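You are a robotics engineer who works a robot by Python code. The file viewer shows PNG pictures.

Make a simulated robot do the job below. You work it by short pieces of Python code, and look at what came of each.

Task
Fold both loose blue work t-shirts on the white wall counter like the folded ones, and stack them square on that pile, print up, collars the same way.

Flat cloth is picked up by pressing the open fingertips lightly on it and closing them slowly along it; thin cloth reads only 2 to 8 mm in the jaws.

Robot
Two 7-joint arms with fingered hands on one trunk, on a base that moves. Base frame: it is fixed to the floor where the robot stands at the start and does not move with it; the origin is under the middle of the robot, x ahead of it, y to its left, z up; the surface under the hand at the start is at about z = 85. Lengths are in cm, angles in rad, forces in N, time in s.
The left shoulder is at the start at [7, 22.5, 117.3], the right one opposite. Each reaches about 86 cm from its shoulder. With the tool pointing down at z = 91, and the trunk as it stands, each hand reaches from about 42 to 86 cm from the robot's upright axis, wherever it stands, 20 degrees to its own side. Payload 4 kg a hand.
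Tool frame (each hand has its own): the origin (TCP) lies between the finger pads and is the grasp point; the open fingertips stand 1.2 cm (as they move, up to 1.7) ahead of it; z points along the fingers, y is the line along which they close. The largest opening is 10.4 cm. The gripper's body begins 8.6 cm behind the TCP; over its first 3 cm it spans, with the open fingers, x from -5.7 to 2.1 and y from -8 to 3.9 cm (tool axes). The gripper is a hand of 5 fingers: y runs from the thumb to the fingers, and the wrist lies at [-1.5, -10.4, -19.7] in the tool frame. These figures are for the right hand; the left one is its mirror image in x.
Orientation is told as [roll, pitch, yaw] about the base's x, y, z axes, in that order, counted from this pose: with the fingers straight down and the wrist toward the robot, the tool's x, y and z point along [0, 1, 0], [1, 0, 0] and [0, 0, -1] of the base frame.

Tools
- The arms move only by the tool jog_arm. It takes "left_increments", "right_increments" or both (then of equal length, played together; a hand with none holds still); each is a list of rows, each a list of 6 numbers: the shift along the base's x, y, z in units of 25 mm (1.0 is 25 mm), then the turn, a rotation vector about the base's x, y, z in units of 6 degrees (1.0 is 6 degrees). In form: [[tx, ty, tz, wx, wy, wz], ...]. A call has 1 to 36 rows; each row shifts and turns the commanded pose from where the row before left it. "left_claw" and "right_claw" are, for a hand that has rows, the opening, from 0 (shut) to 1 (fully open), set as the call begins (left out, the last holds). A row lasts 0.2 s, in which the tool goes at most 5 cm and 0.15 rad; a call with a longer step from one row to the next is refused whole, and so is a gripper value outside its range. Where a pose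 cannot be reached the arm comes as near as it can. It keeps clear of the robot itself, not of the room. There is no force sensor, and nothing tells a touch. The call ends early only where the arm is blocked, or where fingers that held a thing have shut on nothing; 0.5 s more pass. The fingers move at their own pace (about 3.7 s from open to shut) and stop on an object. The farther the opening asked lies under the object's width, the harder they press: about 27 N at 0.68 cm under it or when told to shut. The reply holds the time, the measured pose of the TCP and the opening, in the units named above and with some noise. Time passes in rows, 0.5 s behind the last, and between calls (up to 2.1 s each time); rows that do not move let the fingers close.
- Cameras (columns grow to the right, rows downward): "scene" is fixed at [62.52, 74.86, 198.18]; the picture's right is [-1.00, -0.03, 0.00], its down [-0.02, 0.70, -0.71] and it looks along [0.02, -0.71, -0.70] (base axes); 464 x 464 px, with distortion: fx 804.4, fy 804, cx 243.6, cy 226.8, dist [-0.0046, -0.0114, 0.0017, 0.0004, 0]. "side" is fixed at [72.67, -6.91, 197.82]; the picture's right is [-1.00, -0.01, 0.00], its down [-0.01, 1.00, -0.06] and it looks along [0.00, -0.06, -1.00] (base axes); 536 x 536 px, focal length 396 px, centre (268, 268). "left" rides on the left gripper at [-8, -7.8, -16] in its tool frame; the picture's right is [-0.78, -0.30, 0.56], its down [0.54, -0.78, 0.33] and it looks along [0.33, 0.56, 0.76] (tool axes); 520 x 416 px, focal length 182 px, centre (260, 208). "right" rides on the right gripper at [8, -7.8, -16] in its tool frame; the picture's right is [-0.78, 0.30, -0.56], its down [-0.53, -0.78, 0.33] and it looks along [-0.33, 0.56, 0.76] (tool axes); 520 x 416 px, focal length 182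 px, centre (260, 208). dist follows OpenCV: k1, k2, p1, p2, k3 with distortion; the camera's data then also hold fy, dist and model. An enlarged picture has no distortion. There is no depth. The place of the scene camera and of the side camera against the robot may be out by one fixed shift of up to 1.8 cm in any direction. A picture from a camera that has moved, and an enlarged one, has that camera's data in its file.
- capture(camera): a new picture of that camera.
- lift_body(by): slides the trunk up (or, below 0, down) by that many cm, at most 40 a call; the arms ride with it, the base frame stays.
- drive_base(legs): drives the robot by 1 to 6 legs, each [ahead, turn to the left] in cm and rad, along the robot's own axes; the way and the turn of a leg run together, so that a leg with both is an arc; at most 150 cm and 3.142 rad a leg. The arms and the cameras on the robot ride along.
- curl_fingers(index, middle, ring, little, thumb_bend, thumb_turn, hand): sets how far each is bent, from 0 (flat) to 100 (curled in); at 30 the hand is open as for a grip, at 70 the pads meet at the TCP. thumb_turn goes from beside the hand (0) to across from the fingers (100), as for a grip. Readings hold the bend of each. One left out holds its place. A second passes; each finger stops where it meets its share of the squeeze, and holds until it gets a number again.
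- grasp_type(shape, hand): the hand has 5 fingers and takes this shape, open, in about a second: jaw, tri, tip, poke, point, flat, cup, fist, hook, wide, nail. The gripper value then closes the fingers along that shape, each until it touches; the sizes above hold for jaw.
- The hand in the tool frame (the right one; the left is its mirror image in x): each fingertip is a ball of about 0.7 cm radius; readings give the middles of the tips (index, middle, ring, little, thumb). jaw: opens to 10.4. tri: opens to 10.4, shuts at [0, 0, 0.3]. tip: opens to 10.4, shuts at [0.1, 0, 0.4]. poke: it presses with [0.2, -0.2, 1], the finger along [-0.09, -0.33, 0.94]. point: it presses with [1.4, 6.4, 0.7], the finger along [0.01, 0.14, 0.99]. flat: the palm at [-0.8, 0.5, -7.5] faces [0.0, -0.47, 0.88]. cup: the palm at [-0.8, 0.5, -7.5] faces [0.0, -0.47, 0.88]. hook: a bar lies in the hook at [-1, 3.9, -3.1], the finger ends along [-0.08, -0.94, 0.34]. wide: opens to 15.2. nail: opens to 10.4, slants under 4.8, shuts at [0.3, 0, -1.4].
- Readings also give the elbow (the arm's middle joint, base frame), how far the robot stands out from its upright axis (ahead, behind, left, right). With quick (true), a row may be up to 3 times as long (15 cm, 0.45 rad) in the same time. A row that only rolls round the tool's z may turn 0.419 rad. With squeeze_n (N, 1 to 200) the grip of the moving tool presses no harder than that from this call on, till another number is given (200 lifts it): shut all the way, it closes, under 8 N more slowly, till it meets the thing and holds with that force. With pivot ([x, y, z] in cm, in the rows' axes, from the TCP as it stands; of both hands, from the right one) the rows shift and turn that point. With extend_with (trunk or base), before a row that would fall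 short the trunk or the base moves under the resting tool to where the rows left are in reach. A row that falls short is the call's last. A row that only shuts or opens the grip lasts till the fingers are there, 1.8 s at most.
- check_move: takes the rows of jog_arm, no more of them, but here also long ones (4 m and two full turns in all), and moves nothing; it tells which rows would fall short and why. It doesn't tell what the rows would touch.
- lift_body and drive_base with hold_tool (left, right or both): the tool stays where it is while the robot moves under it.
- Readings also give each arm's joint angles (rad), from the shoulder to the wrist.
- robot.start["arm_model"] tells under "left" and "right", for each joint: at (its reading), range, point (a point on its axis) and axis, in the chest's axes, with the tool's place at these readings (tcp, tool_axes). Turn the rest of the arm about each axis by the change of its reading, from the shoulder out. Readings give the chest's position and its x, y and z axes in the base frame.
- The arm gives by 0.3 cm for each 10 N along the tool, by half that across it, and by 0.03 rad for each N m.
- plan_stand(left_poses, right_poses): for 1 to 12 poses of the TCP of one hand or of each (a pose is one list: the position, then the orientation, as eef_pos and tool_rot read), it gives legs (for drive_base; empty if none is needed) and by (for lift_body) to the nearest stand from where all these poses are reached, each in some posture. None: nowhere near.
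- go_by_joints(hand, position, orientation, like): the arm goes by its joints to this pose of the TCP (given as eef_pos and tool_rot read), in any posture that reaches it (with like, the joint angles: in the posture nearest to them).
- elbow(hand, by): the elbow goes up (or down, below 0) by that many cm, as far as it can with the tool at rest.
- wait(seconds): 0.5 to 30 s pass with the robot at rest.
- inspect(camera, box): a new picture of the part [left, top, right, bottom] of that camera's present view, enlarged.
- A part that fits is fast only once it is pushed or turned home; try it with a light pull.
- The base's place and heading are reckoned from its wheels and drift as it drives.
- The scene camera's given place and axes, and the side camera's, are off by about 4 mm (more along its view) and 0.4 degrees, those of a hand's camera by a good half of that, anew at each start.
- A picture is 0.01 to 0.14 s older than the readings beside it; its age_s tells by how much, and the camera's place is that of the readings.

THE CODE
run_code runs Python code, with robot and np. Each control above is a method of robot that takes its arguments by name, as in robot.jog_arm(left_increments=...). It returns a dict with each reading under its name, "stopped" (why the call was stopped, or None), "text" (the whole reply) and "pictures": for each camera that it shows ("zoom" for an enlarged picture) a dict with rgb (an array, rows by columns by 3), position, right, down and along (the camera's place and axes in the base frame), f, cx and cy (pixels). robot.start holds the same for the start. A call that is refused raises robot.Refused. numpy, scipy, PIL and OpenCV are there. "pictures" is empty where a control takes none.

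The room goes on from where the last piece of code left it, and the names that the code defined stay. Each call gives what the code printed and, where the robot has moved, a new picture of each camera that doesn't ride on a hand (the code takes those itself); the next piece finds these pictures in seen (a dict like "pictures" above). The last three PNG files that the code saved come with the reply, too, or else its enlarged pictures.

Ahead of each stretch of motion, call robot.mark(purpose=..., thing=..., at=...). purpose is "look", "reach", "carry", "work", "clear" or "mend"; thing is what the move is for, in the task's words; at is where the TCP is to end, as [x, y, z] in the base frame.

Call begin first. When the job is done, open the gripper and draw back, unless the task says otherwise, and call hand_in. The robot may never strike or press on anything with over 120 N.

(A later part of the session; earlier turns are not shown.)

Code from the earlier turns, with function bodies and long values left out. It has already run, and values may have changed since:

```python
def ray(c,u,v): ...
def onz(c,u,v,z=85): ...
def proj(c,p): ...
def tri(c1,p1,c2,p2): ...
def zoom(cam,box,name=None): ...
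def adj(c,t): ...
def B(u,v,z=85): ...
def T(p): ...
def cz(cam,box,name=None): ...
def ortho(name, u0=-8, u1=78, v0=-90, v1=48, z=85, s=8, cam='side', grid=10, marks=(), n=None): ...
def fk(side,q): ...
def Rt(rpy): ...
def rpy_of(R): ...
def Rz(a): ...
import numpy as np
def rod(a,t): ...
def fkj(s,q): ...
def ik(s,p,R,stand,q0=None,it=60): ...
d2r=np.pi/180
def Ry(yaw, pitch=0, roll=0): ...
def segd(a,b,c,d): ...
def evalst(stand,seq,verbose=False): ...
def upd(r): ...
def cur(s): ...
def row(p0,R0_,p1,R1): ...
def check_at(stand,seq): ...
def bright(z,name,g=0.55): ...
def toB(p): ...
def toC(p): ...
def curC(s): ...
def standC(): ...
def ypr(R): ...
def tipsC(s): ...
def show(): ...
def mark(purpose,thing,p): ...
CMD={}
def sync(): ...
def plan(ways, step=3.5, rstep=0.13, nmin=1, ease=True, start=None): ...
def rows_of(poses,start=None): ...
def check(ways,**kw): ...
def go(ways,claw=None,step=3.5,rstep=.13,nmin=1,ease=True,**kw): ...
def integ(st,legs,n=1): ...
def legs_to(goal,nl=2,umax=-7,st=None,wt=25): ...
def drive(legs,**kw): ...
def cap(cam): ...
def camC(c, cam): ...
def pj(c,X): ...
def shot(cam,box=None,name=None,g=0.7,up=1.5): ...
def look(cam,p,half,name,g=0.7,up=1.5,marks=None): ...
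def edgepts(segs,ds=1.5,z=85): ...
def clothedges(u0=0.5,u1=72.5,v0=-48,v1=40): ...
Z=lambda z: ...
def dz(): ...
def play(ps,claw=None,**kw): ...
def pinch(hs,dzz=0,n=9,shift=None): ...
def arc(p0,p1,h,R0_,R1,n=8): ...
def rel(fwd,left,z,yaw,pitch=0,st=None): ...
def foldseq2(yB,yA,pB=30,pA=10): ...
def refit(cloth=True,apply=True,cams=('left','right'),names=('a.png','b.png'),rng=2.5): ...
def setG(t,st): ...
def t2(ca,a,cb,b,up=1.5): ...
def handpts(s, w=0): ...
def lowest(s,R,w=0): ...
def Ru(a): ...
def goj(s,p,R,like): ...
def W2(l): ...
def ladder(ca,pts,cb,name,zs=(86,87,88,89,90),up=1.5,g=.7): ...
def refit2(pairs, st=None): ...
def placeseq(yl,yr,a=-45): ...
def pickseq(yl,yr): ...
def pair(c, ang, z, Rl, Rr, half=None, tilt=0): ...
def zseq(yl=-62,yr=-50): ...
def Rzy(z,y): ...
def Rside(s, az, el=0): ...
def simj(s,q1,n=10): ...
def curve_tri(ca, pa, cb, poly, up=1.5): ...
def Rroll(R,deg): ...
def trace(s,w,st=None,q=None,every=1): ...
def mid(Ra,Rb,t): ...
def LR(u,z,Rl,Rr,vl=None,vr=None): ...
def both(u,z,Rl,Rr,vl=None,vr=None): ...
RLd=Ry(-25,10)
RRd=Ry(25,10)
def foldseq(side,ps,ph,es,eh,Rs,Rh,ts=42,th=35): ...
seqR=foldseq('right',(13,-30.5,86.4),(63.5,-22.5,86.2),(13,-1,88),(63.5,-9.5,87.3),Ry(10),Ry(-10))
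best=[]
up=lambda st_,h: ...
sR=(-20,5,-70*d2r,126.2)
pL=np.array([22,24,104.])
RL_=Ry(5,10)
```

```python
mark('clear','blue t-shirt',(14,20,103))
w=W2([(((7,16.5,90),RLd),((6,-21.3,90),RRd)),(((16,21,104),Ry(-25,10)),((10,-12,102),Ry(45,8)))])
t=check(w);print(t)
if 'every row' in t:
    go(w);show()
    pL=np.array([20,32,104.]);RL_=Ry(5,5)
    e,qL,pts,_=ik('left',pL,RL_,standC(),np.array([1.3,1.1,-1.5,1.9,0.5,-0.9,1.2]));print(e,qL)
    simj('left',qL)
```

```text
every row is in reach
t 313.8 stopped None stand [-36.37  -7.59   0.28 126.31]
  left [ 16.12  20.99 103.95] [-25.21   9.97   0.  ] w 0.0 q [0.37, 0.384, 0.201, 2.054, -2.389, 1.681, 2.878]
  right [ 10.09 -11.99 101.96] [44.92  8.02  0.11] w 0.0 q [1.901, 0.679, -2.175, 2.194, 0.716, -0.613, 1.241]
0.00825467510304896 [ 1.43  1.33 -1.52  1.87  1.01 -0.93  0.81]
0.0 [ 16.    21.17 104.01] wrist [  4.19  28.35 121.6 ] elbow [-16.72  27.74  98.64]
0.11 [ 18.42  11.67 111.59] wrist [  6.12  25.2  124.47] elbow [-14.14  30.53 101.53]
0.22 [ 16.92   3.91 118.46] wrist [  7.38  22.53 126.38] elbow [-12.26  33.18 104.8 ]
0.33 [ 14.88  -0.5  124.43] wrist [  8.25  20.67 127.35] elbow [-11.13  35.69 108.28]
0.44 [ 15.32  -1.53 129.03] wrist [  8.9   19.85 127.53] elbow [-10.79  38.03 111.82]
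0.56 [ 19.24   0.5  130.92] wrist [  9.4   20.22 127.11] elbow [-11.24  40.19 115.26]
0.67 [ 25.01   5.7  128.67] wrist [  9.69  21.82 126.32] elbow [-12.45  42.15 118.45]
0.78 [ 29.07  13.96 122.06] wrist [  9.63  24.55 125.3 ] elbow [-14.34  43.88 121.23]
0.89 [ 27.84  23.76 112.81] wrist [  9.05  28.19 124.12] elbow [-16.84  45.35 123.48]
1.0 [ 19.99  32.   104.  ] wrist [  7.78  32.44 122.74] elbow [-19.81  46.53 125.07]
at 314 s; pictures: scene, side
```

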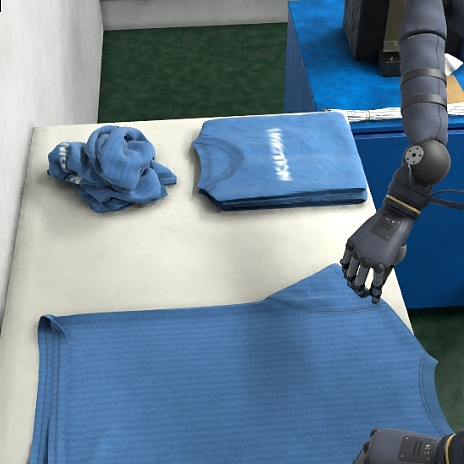

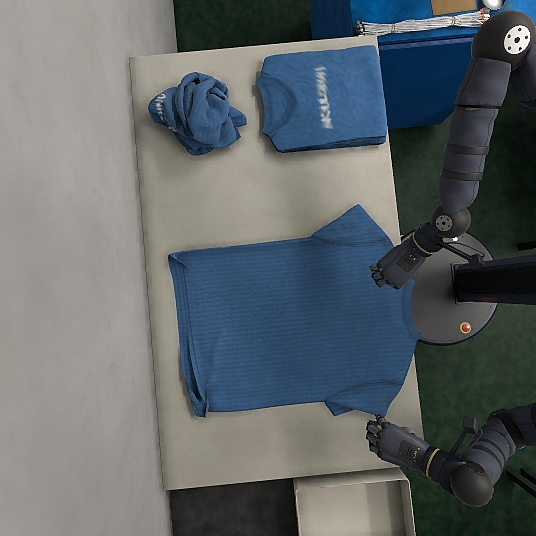

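```python
mark('reach','blue t-shirt right side',(13,-30.5,86.4))
lg=[[25.6,-0.334],[2.67,-0.501],[-21.35,-0.392]]
print(np.round(integ(standC(),np.array(lg)),2))
drive(lg);show()
refit(cloth=False,apply=False)
pL=np.array([54,-20,102.]);RL_=Ry(-15,5)
e,qL,pts,_=ik('left',pL,RL_,standC(),np.array([1.3,1.2,-1.6,1.1,1.0,-0.9,1.1]));print(e,qL)
simj('left',qL)
```

```text
[[-11.22 -11.7   -0.33]
 [ -9.01 -13.15  -0.83]
 [-20.     5.    -1.22]]
t 318.8 stopped None stand [-19.84   5.34 -70.82 126.31]
  left [ 24.22 -34.92 104.02] [-96.09  10.08   0.  ] w 0.0 q [0.368, 0.384, 0.201, 2.054, -2.389, 1.679, 2.878]
  right [ -8.93 -40.   102.02] [-25.96   8.08   0.  ] w 0.0 q [1.899, 0.681, -2.171, 2.194, 0.716, -0.614, 1.239]
refit n 12 left 12 n_u 12 n_v 0 shift [0.32 0.  ] deg -0.63 med res 0.01
0.012233489766985513 [ 1.4   1.55 -1.57  1.72  0.82 -1.16  1.36]
0.0 [ 24.32 -34.89 103.95] wrist [ 27.29 -21.39 121.54] elbow [19.93 -1.76 98.62]
0.11 [ 17.36 -40.55 111.14] wrist [ 25.56 -24.32 124.16] elbow [ 23.98  -2.82 101.79]
0.22 [ 10.96 -42.39 117.43] wrist [ 24.26 -26.42 125.72] elbow [ 27.56  -3.16 105.4 ]
0.33 [  7.85 -43.   122.78] wrist [ 23.86 -27.79 126.31] elbow [ 30.59  -2.72 109.24]
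0.44 [  9.34 -44.68 126.71] wrist [ 24.66 -28.4  126.16] elbow [ 33.03  -1.48 113.11]
0.56 [ 15.83 -47.51 128.01] wrist [ 26.76 -28.15 125.54] elbow [ 34.86   0.54 116.78]
0.67 [ 26.78 -48.98 125.47] wrist [ 30.01 -26.86 124.67] elbow [ 36.04   3.27 120.08]
0.78 [ 39.76 -45.51 119.11] wrist [ 34.09 -24.35 123.63] elbow [ 36.57   6.6  122.79]
0.89 [ 50.35 -35.24 110.42] wrist [ 38.5  -20.52 122.39] elbow [ 36.45  10.39 124.76]
1.0 [ 53.99 -20.   101.99] wrist [ 42.67 -15.41 120.73] elbow [ 35.7   14.43 125.87]
at 319 s; pictures: scene, side, a.png, b.png
```

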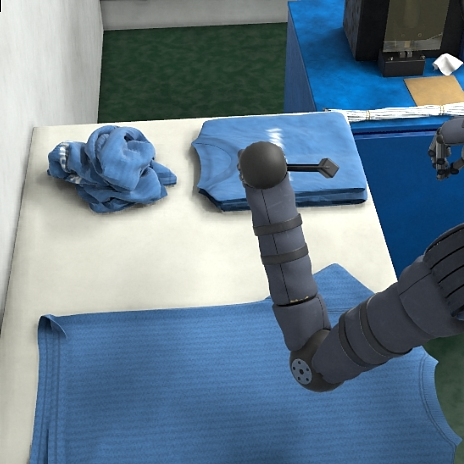

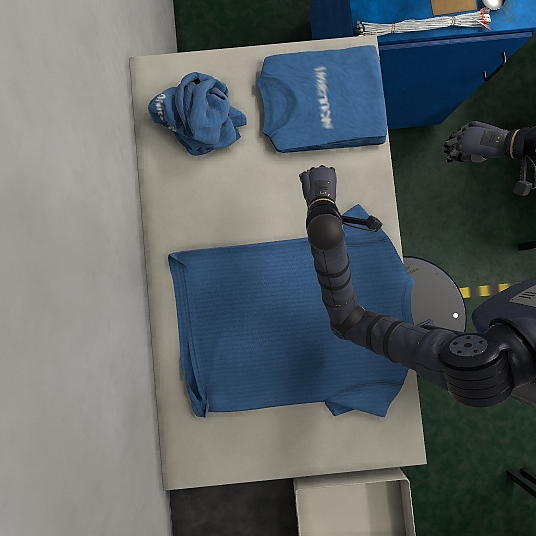

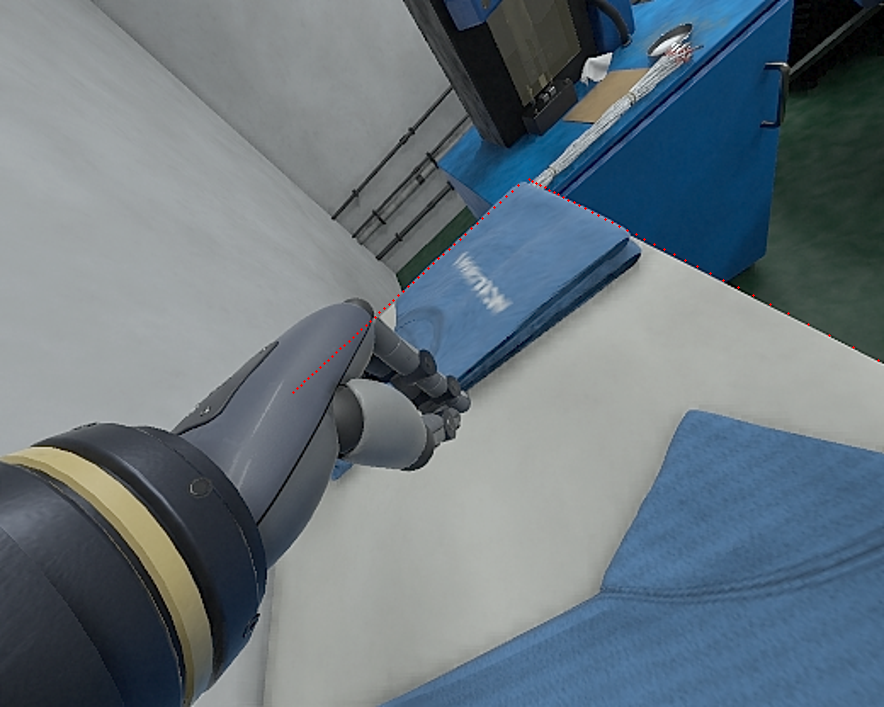

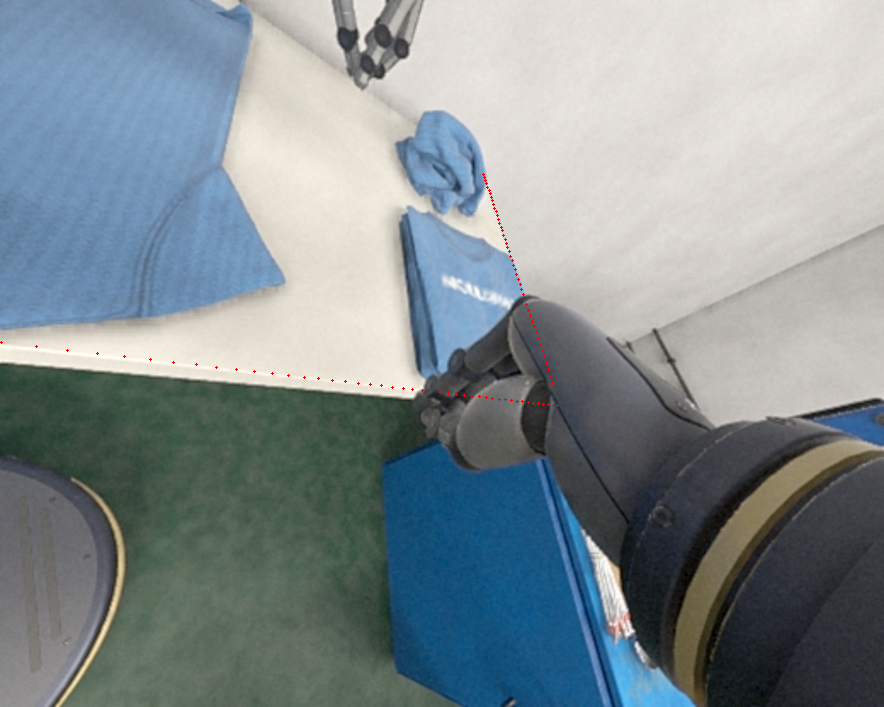

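```python
mark('reach','blue t-shirt right hem corner',(63.5,-22.5,86.2))
try:
    goj('left',pL,RL_,qL)
except robot.Refused as e: print('REFUSED',e)
show()
print(check_at(standC(),[up(seqR[0],6)]+seqR)[:600])
cL=shot('left',None,'a.png');cR=shot('right',None,'b.png')
ortho('c.png',-8,74,-42,10,z=85.5,s=12,grid=5)
```

```text
t 323.5 stopped None stand [-19.85   5.34 -70.82 126.36]
  left [ 54.08 -20.03 101.97] [-14.9    5.1   -0.11] w 0.0 q [1.171, 1.552, -1.337, 1.717, 0.813, -1.164, 1.36]
  right [ -8.82 -40.12 101.94] [-26.07   8.02   0.11] w 0.0 q [1.897, 0.681, -2.171, 2.192, 0.714, -0.614, 1.241]
every row is in reach
at 323 s; pictures: scene, side, a.png, b.png, c.png
```

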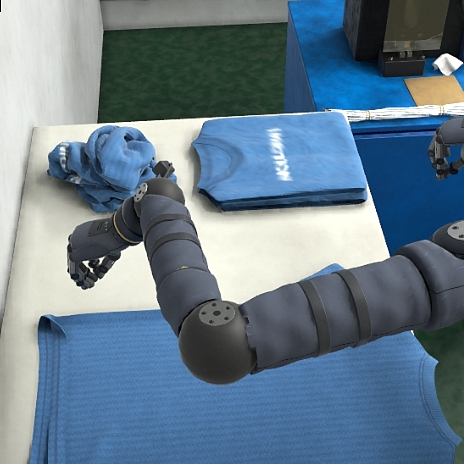

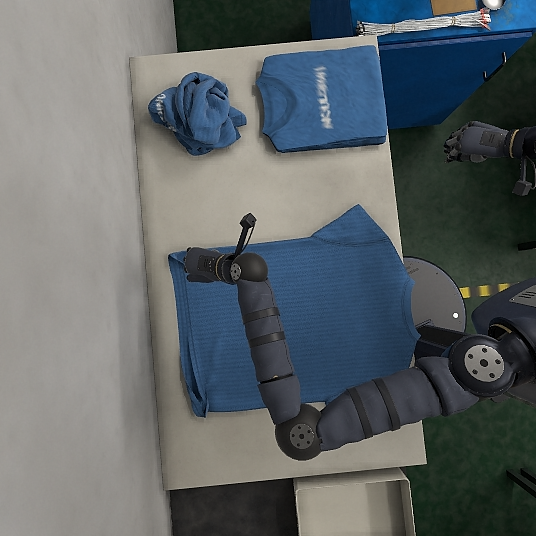

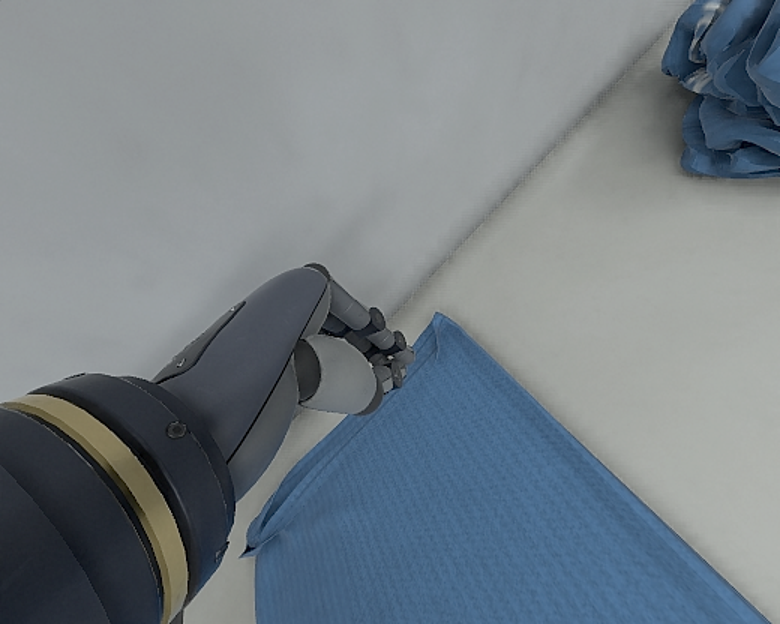

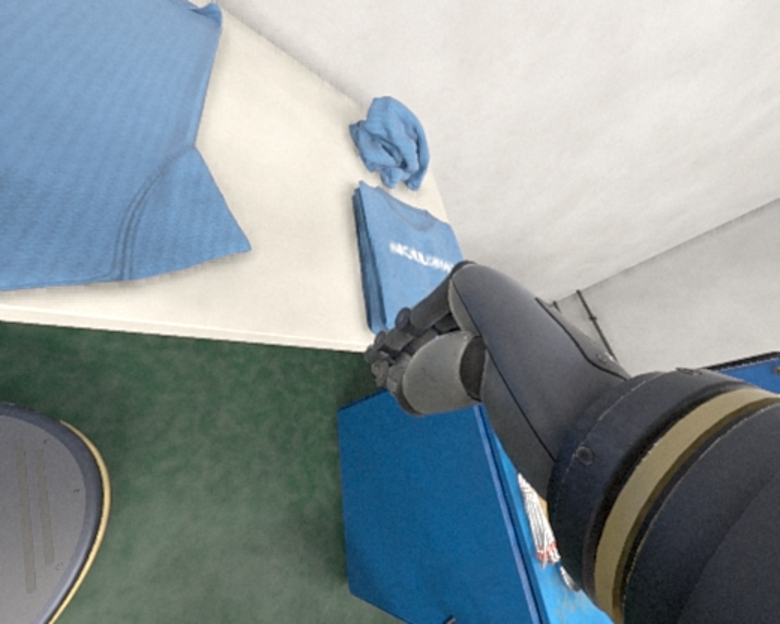

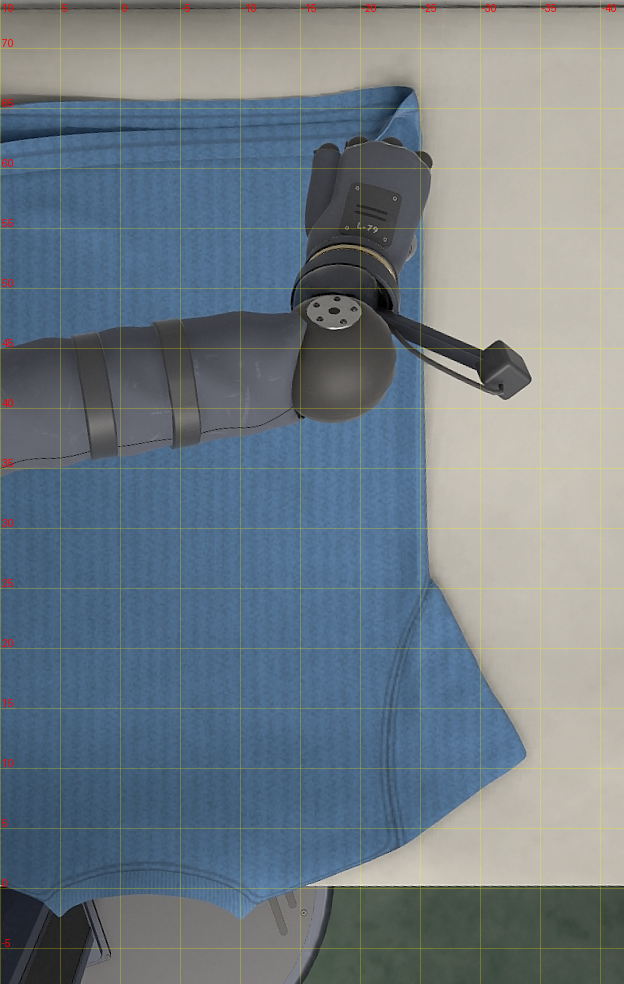

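```python
pairs=[(onz(cL,438/1.5,313/1.5,86.8),(66.4,-24.1)),(onz(cR,250/1.5,249/1.5,85.7),(11.1,-33.8)),(onz(cR,196/1.5,146/1.5,85.5),(25.8,-25.8)),(onz(cR,127/1.5,279/1.5,85.4),(3.4,-22.9))]
print(pairs)
print('hem corner tri', end=' ')
cO=look('side',(65,-24,86),5,'a.png');cL2=look('left',(65,-24,86),5,'b.png')
```

```text
[(array([ 65.89, -23.74,  86.8 ]), (66.4, -24.1)), (array([ 11.11, -33.55,  85.7 ]), (11.1, -33.8)), (array([ 26.32, -25.71,  85.5 ]), (25.8, -25.8)), (array([  3.8, -23.4,  85.4]), (3.4, -22.9))]
hem corner tri
at 323 s; pictures: a.png, b.png
```

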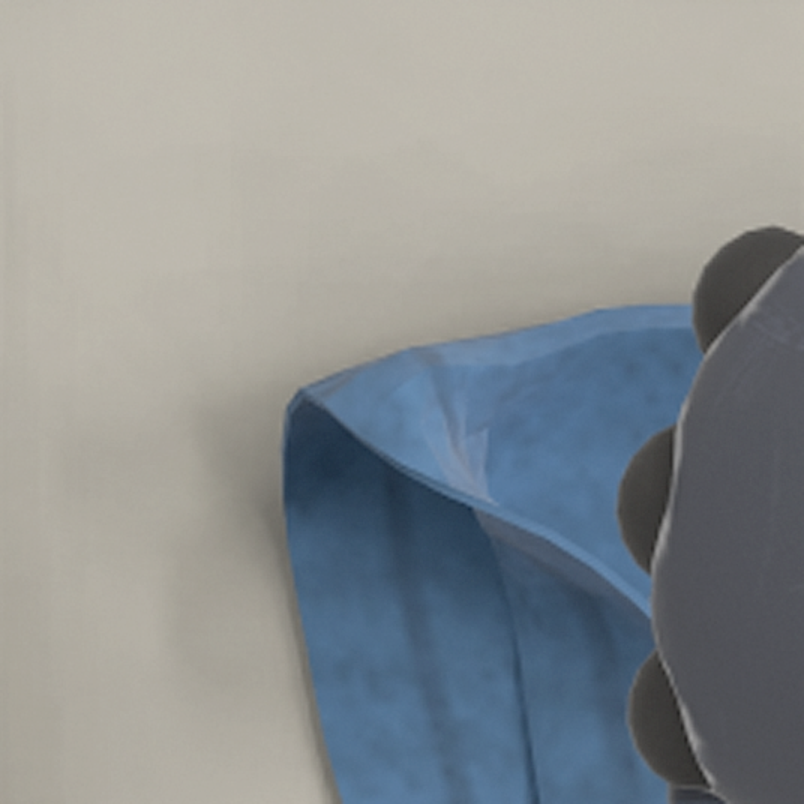

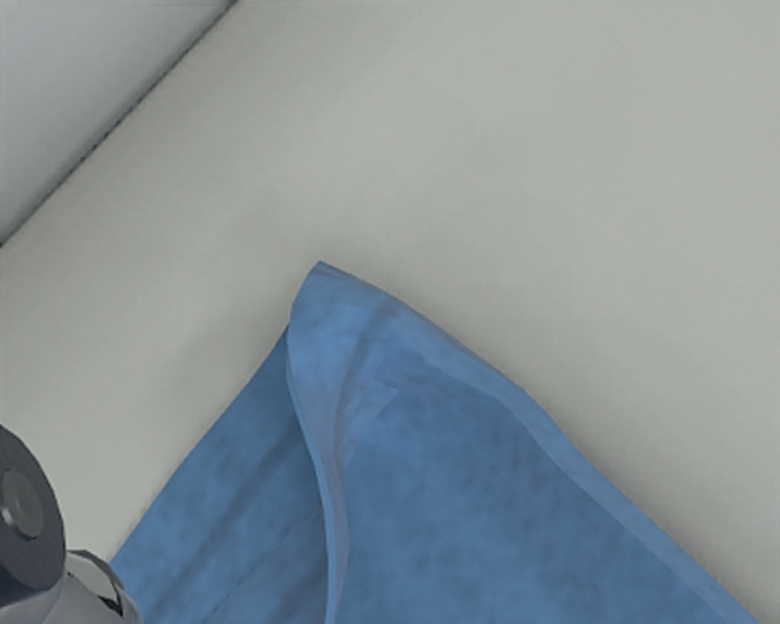

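```python
refit2(pairs)
Rs=Ry(12);Rh=Ry(-8)
ps_=np.array([13.2,-30.6,86.3]);ph_=np.array([62.6,-23.1,86.1])
es_=np.array([13.4,-6.5,88.8]);eh_=np.array([62.6,-10.8,88.6])
wa={'left':[(ph_+[-1,0,7],Rh),(ph_+Z(1.5),Rh),(ph_,Rh)],'right':[(ps_+[-4,-1,9],Rs),(ps_+Z(1.5),Rs),(ps_,Rs)]}
wf={'left':arc(ph_,eh_,3.5,Rh,Ru(-45)@Rh),'right':arc(ps_,es_,7.5,Rs,Ru(-45)@Ry(0))}
print(lowest('left',Ru(-45)@Rh,0),lowest('right',Ru(-45)@Ry(0),0),lowest('left',Ru(-45)@Rh,4),lowest('right',Ru(-45)@Ry(0),4))
print(check({s:wa[s]+wf[s] for s in wa}))
```

```text
refit2 [0.16 0.33] -0.4741404543151773 [-0.59 -0.01 -0.15  0.33  0.42  0.04  0.32 -0.36]
(np.float64(-2.73), 3) (np.float64(-1.41), 0) (np.float64(-2.54), 3) (np.float64(-1.41), 0)
right hand would fall short: row 16, 17, 18, 19 (row 16: the arm would meet the robot's body; short by 1.7 cm and 0.052 rad; no clear posture reaches the last pose from here; it does with the base -30.0 cm ahead and 0.0 to the left and the trunk moved by -15.0; it does with the tool turned by [0.401, -0.209, 0.262] rad about the base axes; with extend_with the robot looks for a place from which the rows are in reach)
at 323 s; pictures: scene, side
```

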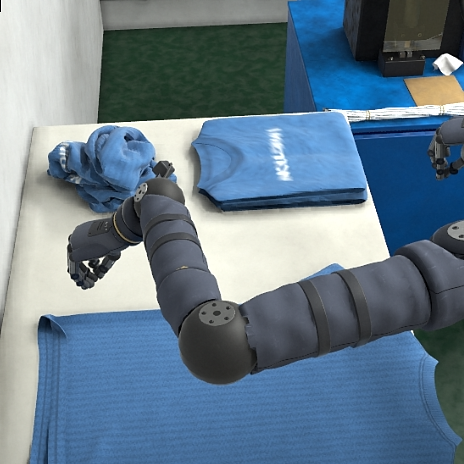

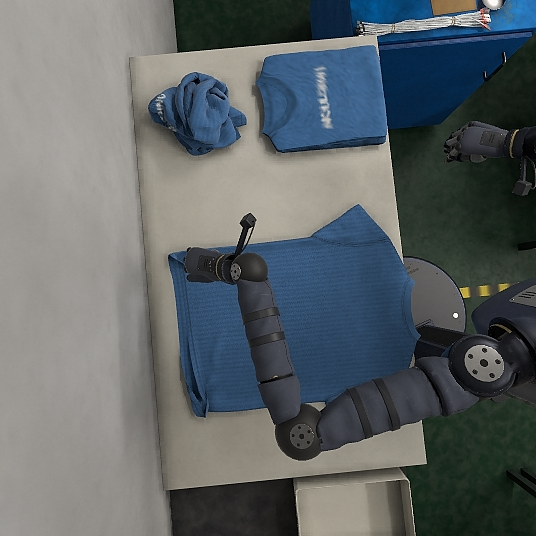

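```python
def fseq(side,near,ps,ph,es,eh,Rs,Rh,ts=45,th=45,n=4):
    sg=-1 if side=='right' else 1;far='left' if near=='right' else 'right'
    A=[(np.array(ps)+Z(6),Rs),(np.array(ps,float),Rs)]+arc(ps,es,7.5,Rs,Ru(sg*ts)@Ry(0),n)
    B=[(np.array(ph)+Z(6),Rh),(np.array(ph,float),Rh)]+arc(ph,eh,3.5,Rh,Ru(sg*th)@Rh,n)
    return [{near:a,far:b} for a,b in zip(A,B)]
seqL=fseq('left','right',(12.5,23.3,86.3),(63,19,86.1),(12.5,0,88.8),(63,4,88.6),Ry(-5),Ry(-8))
s0=standC()
for back,dh in [(20,0),(25,0),(25,0.15),(28,0.1),(22,0.25),(20,0.4)]:
    s4=tuple(integ(s0,np.array([[-back,dh]]))[-1][:3])+(126.3,)
    print(back,dh,np.round(s4,2),round(np.hypot(s4[0]-4,s4[1]-41),1),np.round(evalst(s4,seqL),1))
    print('   ',check_at(s4,seqL)[:420])
```

```text
20 0 [-26.1   24.62  -1.24 126.3 ] 34.3 [9. 0. 0. 0.]
    left hand would fall short: row 6 (row 6: the arm is stretched; short by 3.3 cm and 0.209 rad; no clear posture reaches the last pose from here; it does with the base 10.0 cm ahead and 0.0 to the left and the trunk moved by -15.0; it does with the tool turned by [-0.384, -0.279, -0.227] rad about the base axes; with extend_with the robot looks for a place from which the rows are in reach)
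right hand would fall short:
25 0 [-27.71  29.35  -1.24 126.3 ] 33.8 [6. 0. 0. 0.]
    left hand would fall short: row 5, 6 (row 5: the arm is stretched; short by 4.2 cm and 0.175 rad; no clear posture reaches the last pose from here; it does with the base 20.0 cm ahead and 0.0 to the left; with extend_with the robot looks for a place from which the rows are in reach)
right hand would fall short: row 1, 2, 3, 4, 6 (row 1: the arm would meet the robot's body; short by 10.0 cm and 0.07 rad; the last pose
25 0.15 [-29.45  28.66  -1.09 126.3 ] 35.7 [4.5 0.  0.  0. ]
    left hand would fall short: row 4, 5, 6 (row 4: the arm is stretched; short by 4.7 cm and 0.175 rad; no clear posture reaches the last pose from here; it does with the base 20.0 cm ahead and 0.0 to the left; with extend_with the robot looks for a place from which the rows are in reach)
right hand would fall short: row 1, 2, 3 (row 1: the arm would meet the robot's body; short by 7.4 cm and 0.052 rad; another posture 
28 0.1 [-29.98  31.7   -1.14 126.3 ] 35.2 [4.3 0.  0.  0. ]
    left hand would fall short: row 3, 4, 5, 6 (row 3: the arm is stretched; short by 2.0 cm and 0.105 rad; no clear posture reaches the last pose from here; it does with the base 20.0 cm ahead and 0.0 to the left and the trunk moved by -15.0; with extend_with the robot looks for a place from which the rows are in reach)
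right hand would fall short: row 1, 2, 3, 6 (row 1: the arm would meet the robot's body; short by 6.9
22 0.25 [-29.26  25.42  -0.99 126.3 ] 36.7 [4.2 0.  0.  0. ]
    left hand would fall short: row 4, 5, 6 (row 4: the arm is stretched; short by 4.8 cm and 0.192 rad; no clear posture reaches the last pose from here; it does with the base 20.0 cm ahead and 0.0 to the left; with extend_with the robot looks for a place from which the rows are in reach)
right hand would fall short: row 1, 2, 3 (row 1: the arm would meet the robot's body; short by 6.9 cm and 0.035 rad; another posture 
20 0.4 [-29.67  22.85  -0.84 126.3 ] 38.3 [3.5 0.  0.  0. ]
    left hand would fall short: row 2, 3, 4, 5, 6 (row 2: the arm is stretched; short by 3.4 cm and 0.0 rad; no clear posture reaches the last pose from here; it does with the base 20.0 cm ahead and 0.0 to the left; with extend_with the robot looks for a place from which the rows are in reach)
right hand would fall short: row 1, 2, 3 (row 1: the arm would meet the robot's body; short by 5.1 cm and 0.017 rad; another post
at 323 s; pictures: scene, side
```

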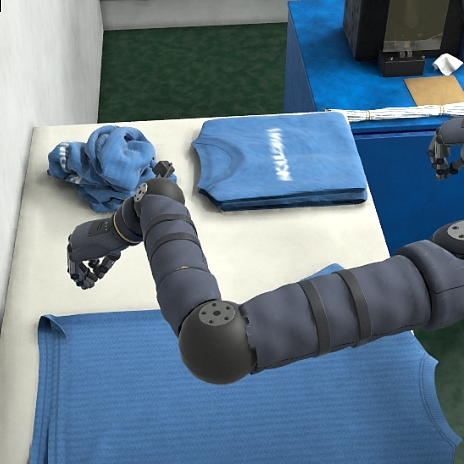

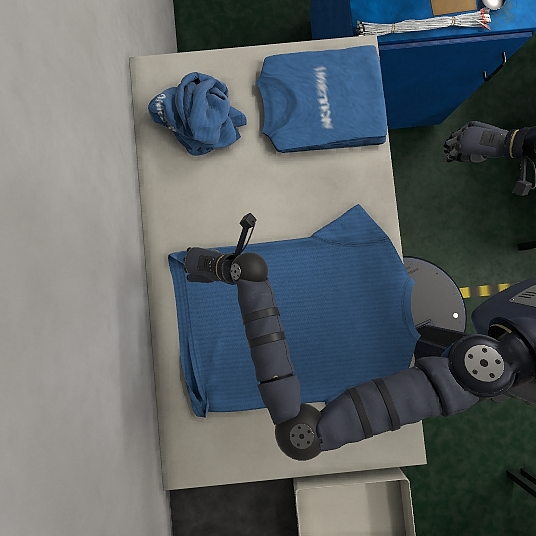

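```python
for ve,tl in [(-6.5,0),(-3,0),(-6.5,-10),(-6.5,-20),(-3,-10)]:
    wf={'left':arc(ph_,eh_,3.5,Rh,Ru(-45)@Rh),'right':arc(ps_,[13.4,ve,89.5],7,Rs,Ru(tl)@Ry(10))}
    print(ve,tl,check({s:wa[s]+wf[s] for s in wa})[:150])
for s4 in [(-33,-2.6,0,126.3),(-30,-2.6,0,126.3),(-33,2,-0.15,126.3)]:
    print(s4,legs_to(s4,2),legs_to(s4,1) )
    print('  R',check_at(s4,[{'right':((13.4,-6.5,89.5),Ry(10))},{'right':((13.4,-2,88),Ru(-50)@Ry(0))}])[:200])
    print('  L',check_at(s4,[{'left':((12.5,23.3,92),Ry(-10))},{'left':((12.5,23.3,86.3),Ry(-10))},{'left':((12.5,11,95),Ru(25))},{'left':((12.5,-2,88.5),Ru(50)@Ry(0))}][:0]+[{'left':((12.5,23.3,92),Ry(-10))},{'left':((12.5,11,95),Ru(25)@Ry(0))},{'left':((12.5,-2,88.5),Ru(50)@Ry(0))}])[:200])
```

```text
-6.5 0 every row is in reach
-3 0 right hand would fall short: row 19, 20 (row 19: the arm would meet the robot's body; short by 1.1 cm and 0.0 rad; the last pose is in reach with the 
-6.5 -10 right hand would fall short: row 18, 19 (row 18: the arm would meet the robot's body; short by 1.2 cm and 0.0 rad; the last pose is in reach with the 
-6.5 -20 right hand would fall short: row 18, 19 (row 18: the arm would meet the robot's body; short by 3.4 cm and 0.052 rad; the last pose is in reach with th
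-3 -10 right hand would fall short: row 18, 19, 20 (row 18: the arm would meet the robot's body; short by 1.0 cm and 0.0 rad; no clear posture reaches the la
(-33, -2.6, 0, 126.3) [[19.21, 0.821], [-26.65, 0.423]] None
  R every row is in reach
  L every row is in reach
(-30, -2.6, 0, 126.3) [[18.67, 0.725], [-22.94, 0.519]] None
  R every row is in reach
  L every row is in reach
(-33, 2, -0.15, 126.3) [[14.76, 0.788], [-23.98, 0.307]] None
  R every row is in reach
  L every row is in reach
at 323 s; pictures: scene, side
```

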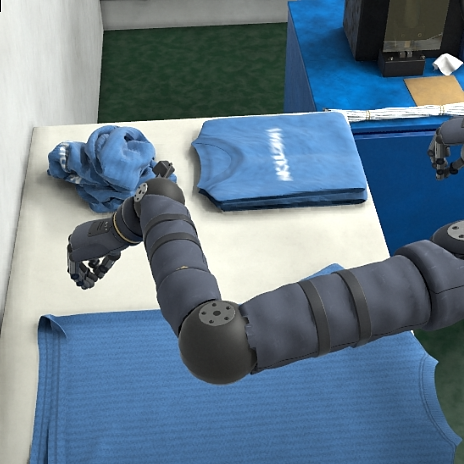

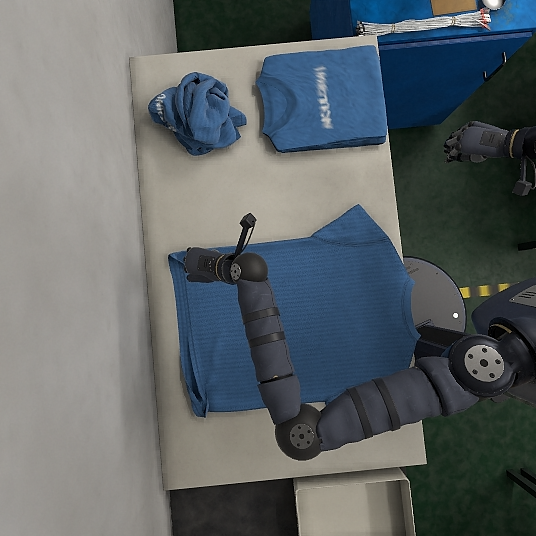

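```python
mark('reach','blue t-shirt right sleeve and hem corner',ps_)
go(wa,claw={'left':4.6,'right':4.6},step=3.0);dz()
pinch(['left','right'],0,9);dz()
cL=look('left',ph_,7,'a.png');cR=look('right',ps_,7,'b.png')
ortho('c.png',-8,74,-42,30,z=85.5,s=10,grid=5)
```

```text
left meas-cmd [-0.11  0.04  0.22] z 86.32 w 4.48 tips z [ 0.47  0.4  -0.04 -1.25  0.3 ]
   right meas-cmd [ 0.1  -0.07  0.14] z 86.44 w 4.48 tips z [ 0.42  0.38  0.01 -1.2   0.37]
   left meas-cmd [-0.07  0.    0.22] z 86.32 w 0.0 tips z [ 0.38  0.44  0.08 -1.17  0.36]
   right meas-cmd [ 0.18 -0.1   0.26] z 86.56 w 0.0 tips z [ 0.53  0.73  0.07 -1.2   0.44]
at 331 s; pictures: scene, side, a.png, b.png, c.png
```

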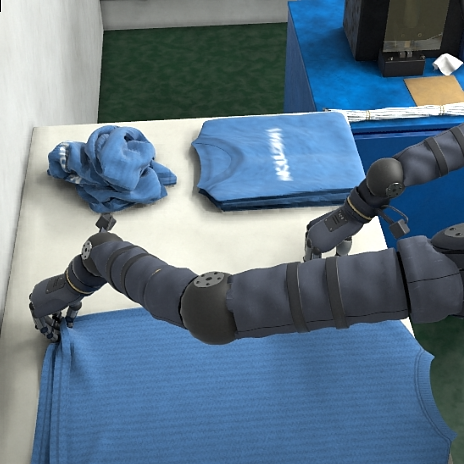

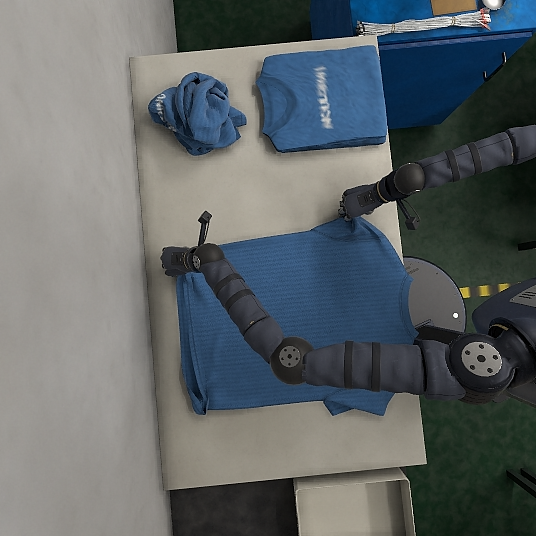

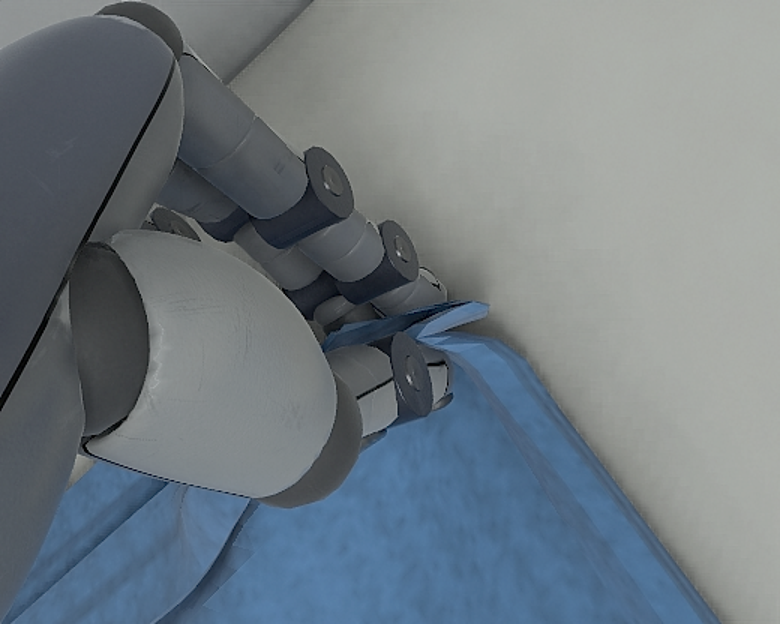

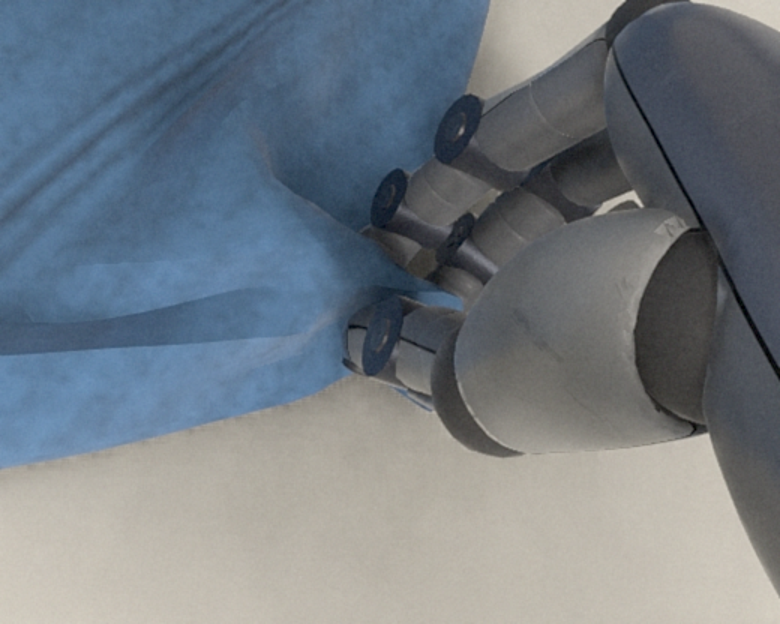

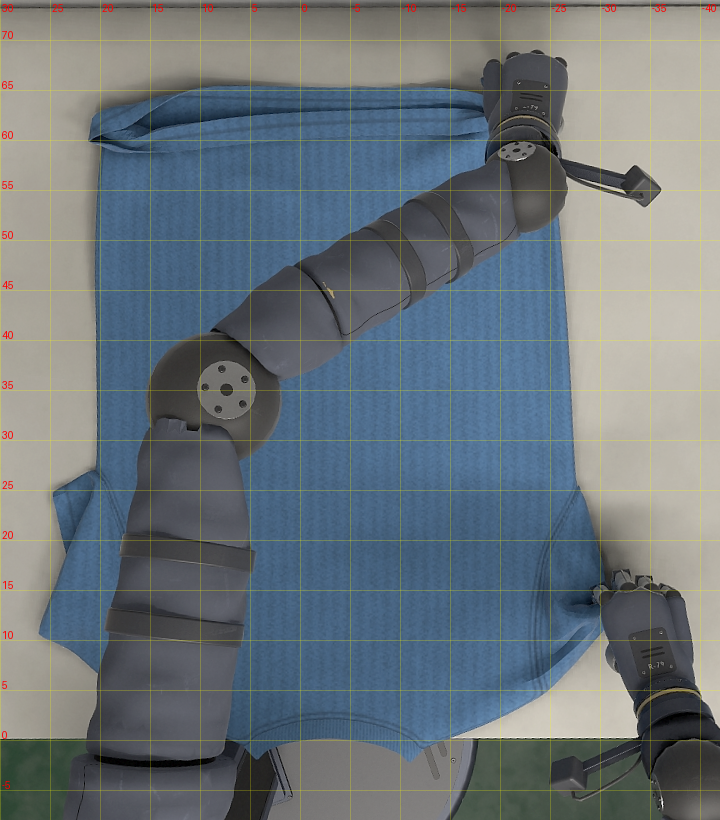

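```python
es_=np.array([14.2,-8.3,89.3]);eh_=np.array([61.6,-11.0,88.7])
wf={'left':arc(CMD['left'][0],eh_,3.5,Rh,Ru(-45)@Rh),'right':arc(CMD['right'][0],es_,7,Rs,Ry(5))}
t=check(wf);print(t)
if 'every row' in t:
    mark('work','blue t-shirt: fold the right side',es_)
    go(wf,step=2.5,rstep=0.1);show()
    cL=shot('left',None,'a.png');cR=shot('right',None,'b.png')
    ortho('c.png',-8,74,-42,30,z=85.8,s=10,grid=5)
```

```text
every row is in reach
t 335.7 stopped None stand [-19.69   5.67 -71.29 126.33]
  left [ 61.56 -10.94  88.68] [ -5.98   5.5  -44.81] w 0.0 q [-0.367, 0.782, 0.663, 1.255, 1.312, -0.504, 0.393]
  right [14.29 -8.41 89.24] [ 5.14 -0.11  0.11] w 0.0 q [0.81, -0.239, -1.613, 1.655, 0.525, -1.194, 0.532]
at 336 s; pictures: scene, side, a.png, b.png, c.png
```

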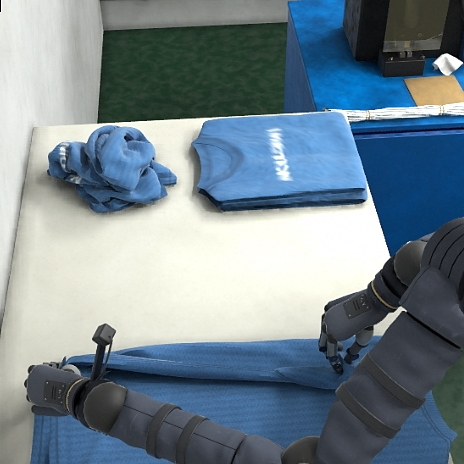

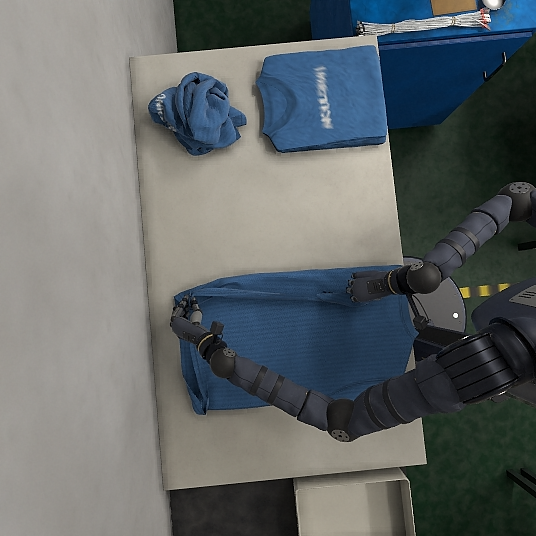

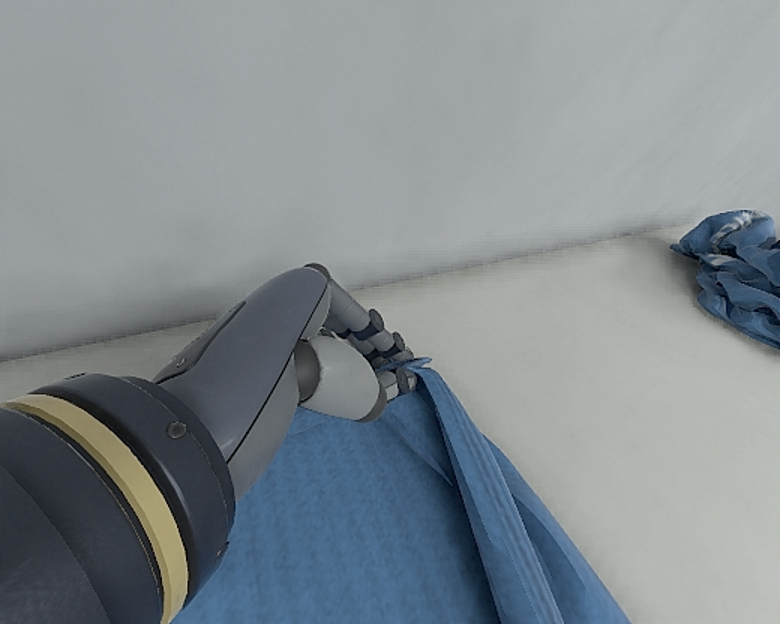

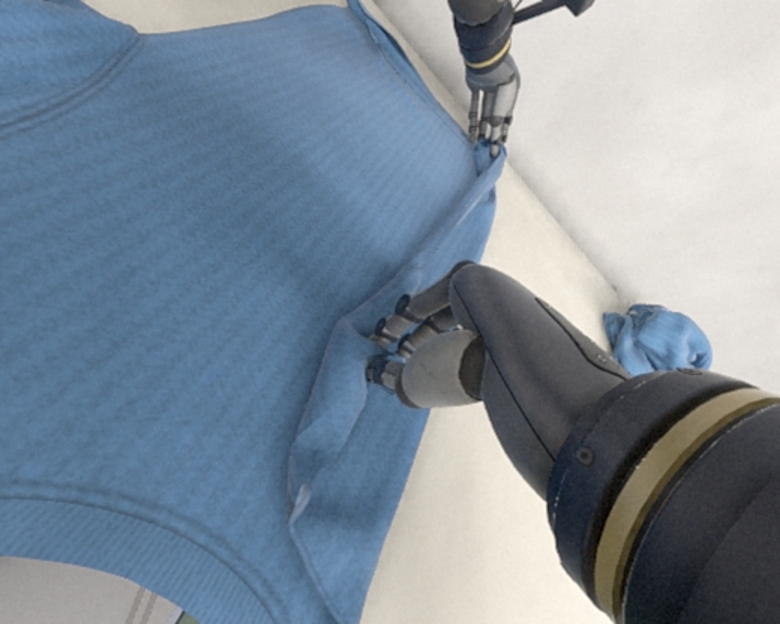

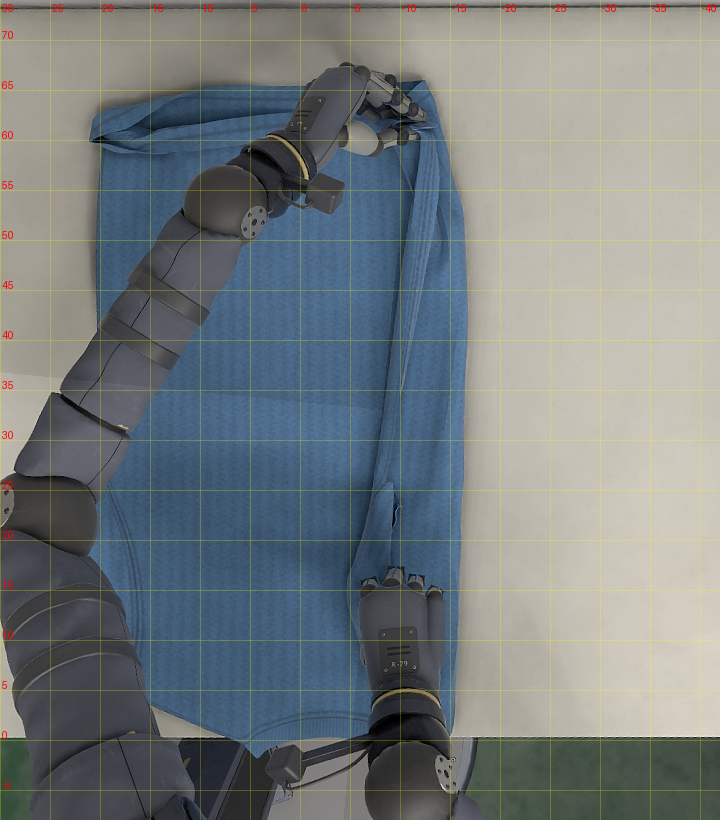

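```python
cS=look('scene',(52,-12,87),15,'a.png')
cR=shot('right',[270,60,370,200],'b.png')
cL=shot('left',[230,220,450,396],'c.png')
```

```text
at 336 s; pictures: a.png, b.png, c.png
```

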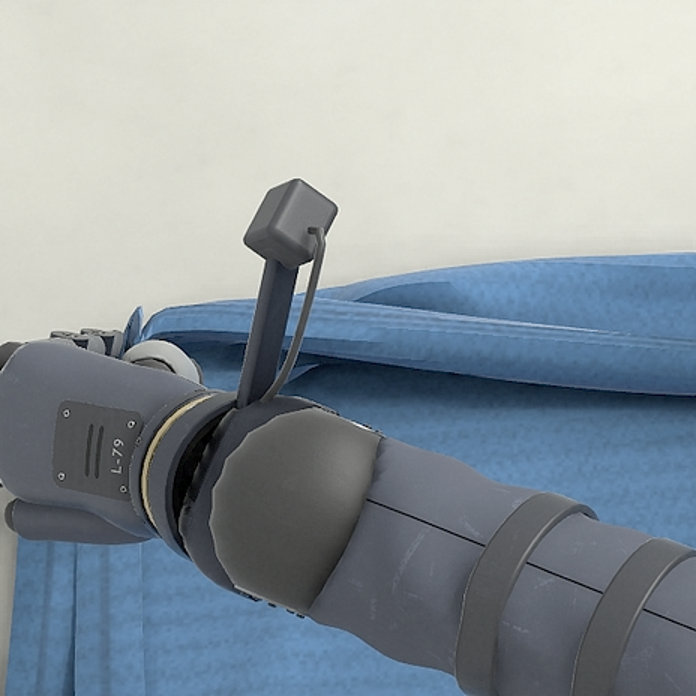

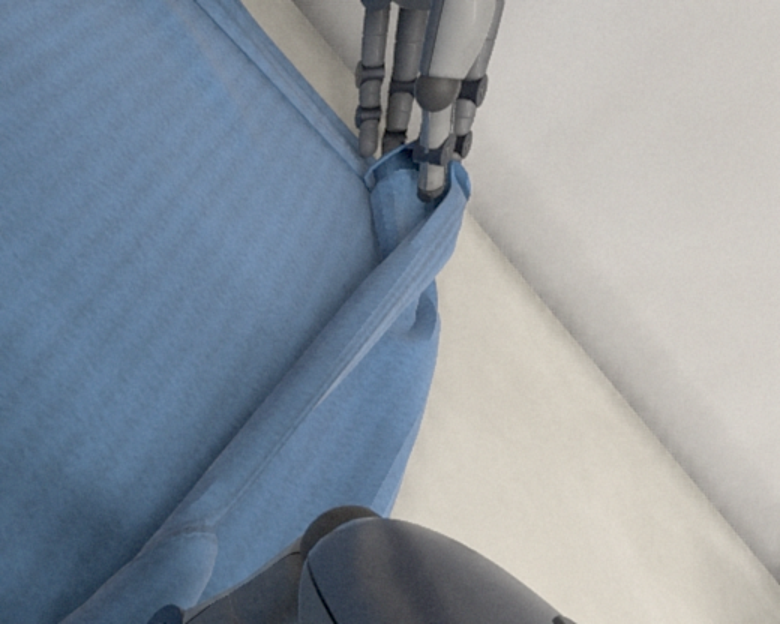

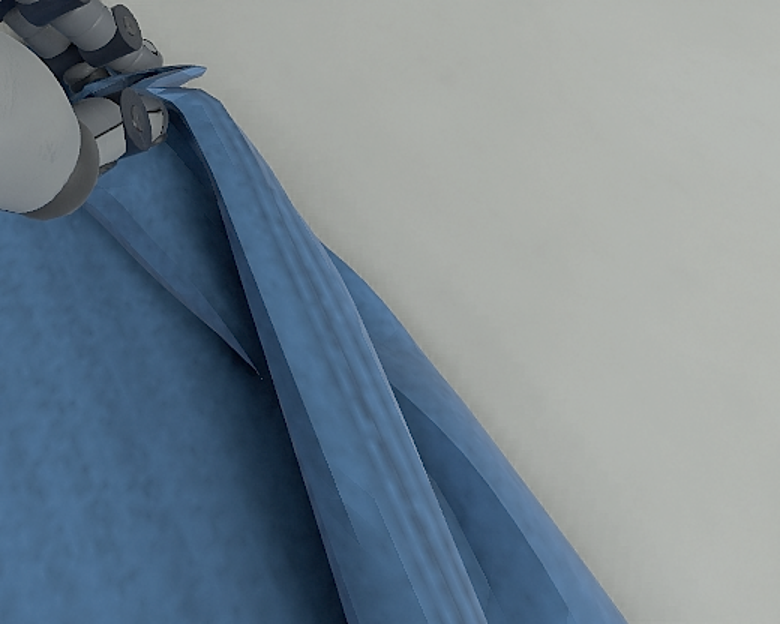

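```python
w={'left':[((61.6,-7.2,90.3),Ru(-58)@Rh)],'right':[((14.2,-6.6,91.5),Ry(5))]}
t=check(w);print(t)
if 'every row' in t:
    go(w,step=1.2,nmin=4);show()
    cL=shot('left',[230,200,470,392],'a.png');cR=shot('right',None,'b.png')
    ortho('c.png',-8,74,-32,30,z=85.8,s=10,grid=5)
```

```text
every row is in reach
t 337.9 stopped None stand [-19.69   5.67 -71.29 126.34]
  left [61.62 -7.16 90.26] [ -4.66   6.88 -57.41] w 0.0 q [-0.332, 0.658, 0.876, 1.173, 1.707, -0.621, -0.056]
  right [14.34 -6.66 91.46] [ 5.14 -0.11  0.11] w 0.0 q [0.929, -0.286, -1.674, 1.691, 0.583, -1.204, 0.67]
at 338 s; pictures: scene, side, a.png, b.png, c.png
```

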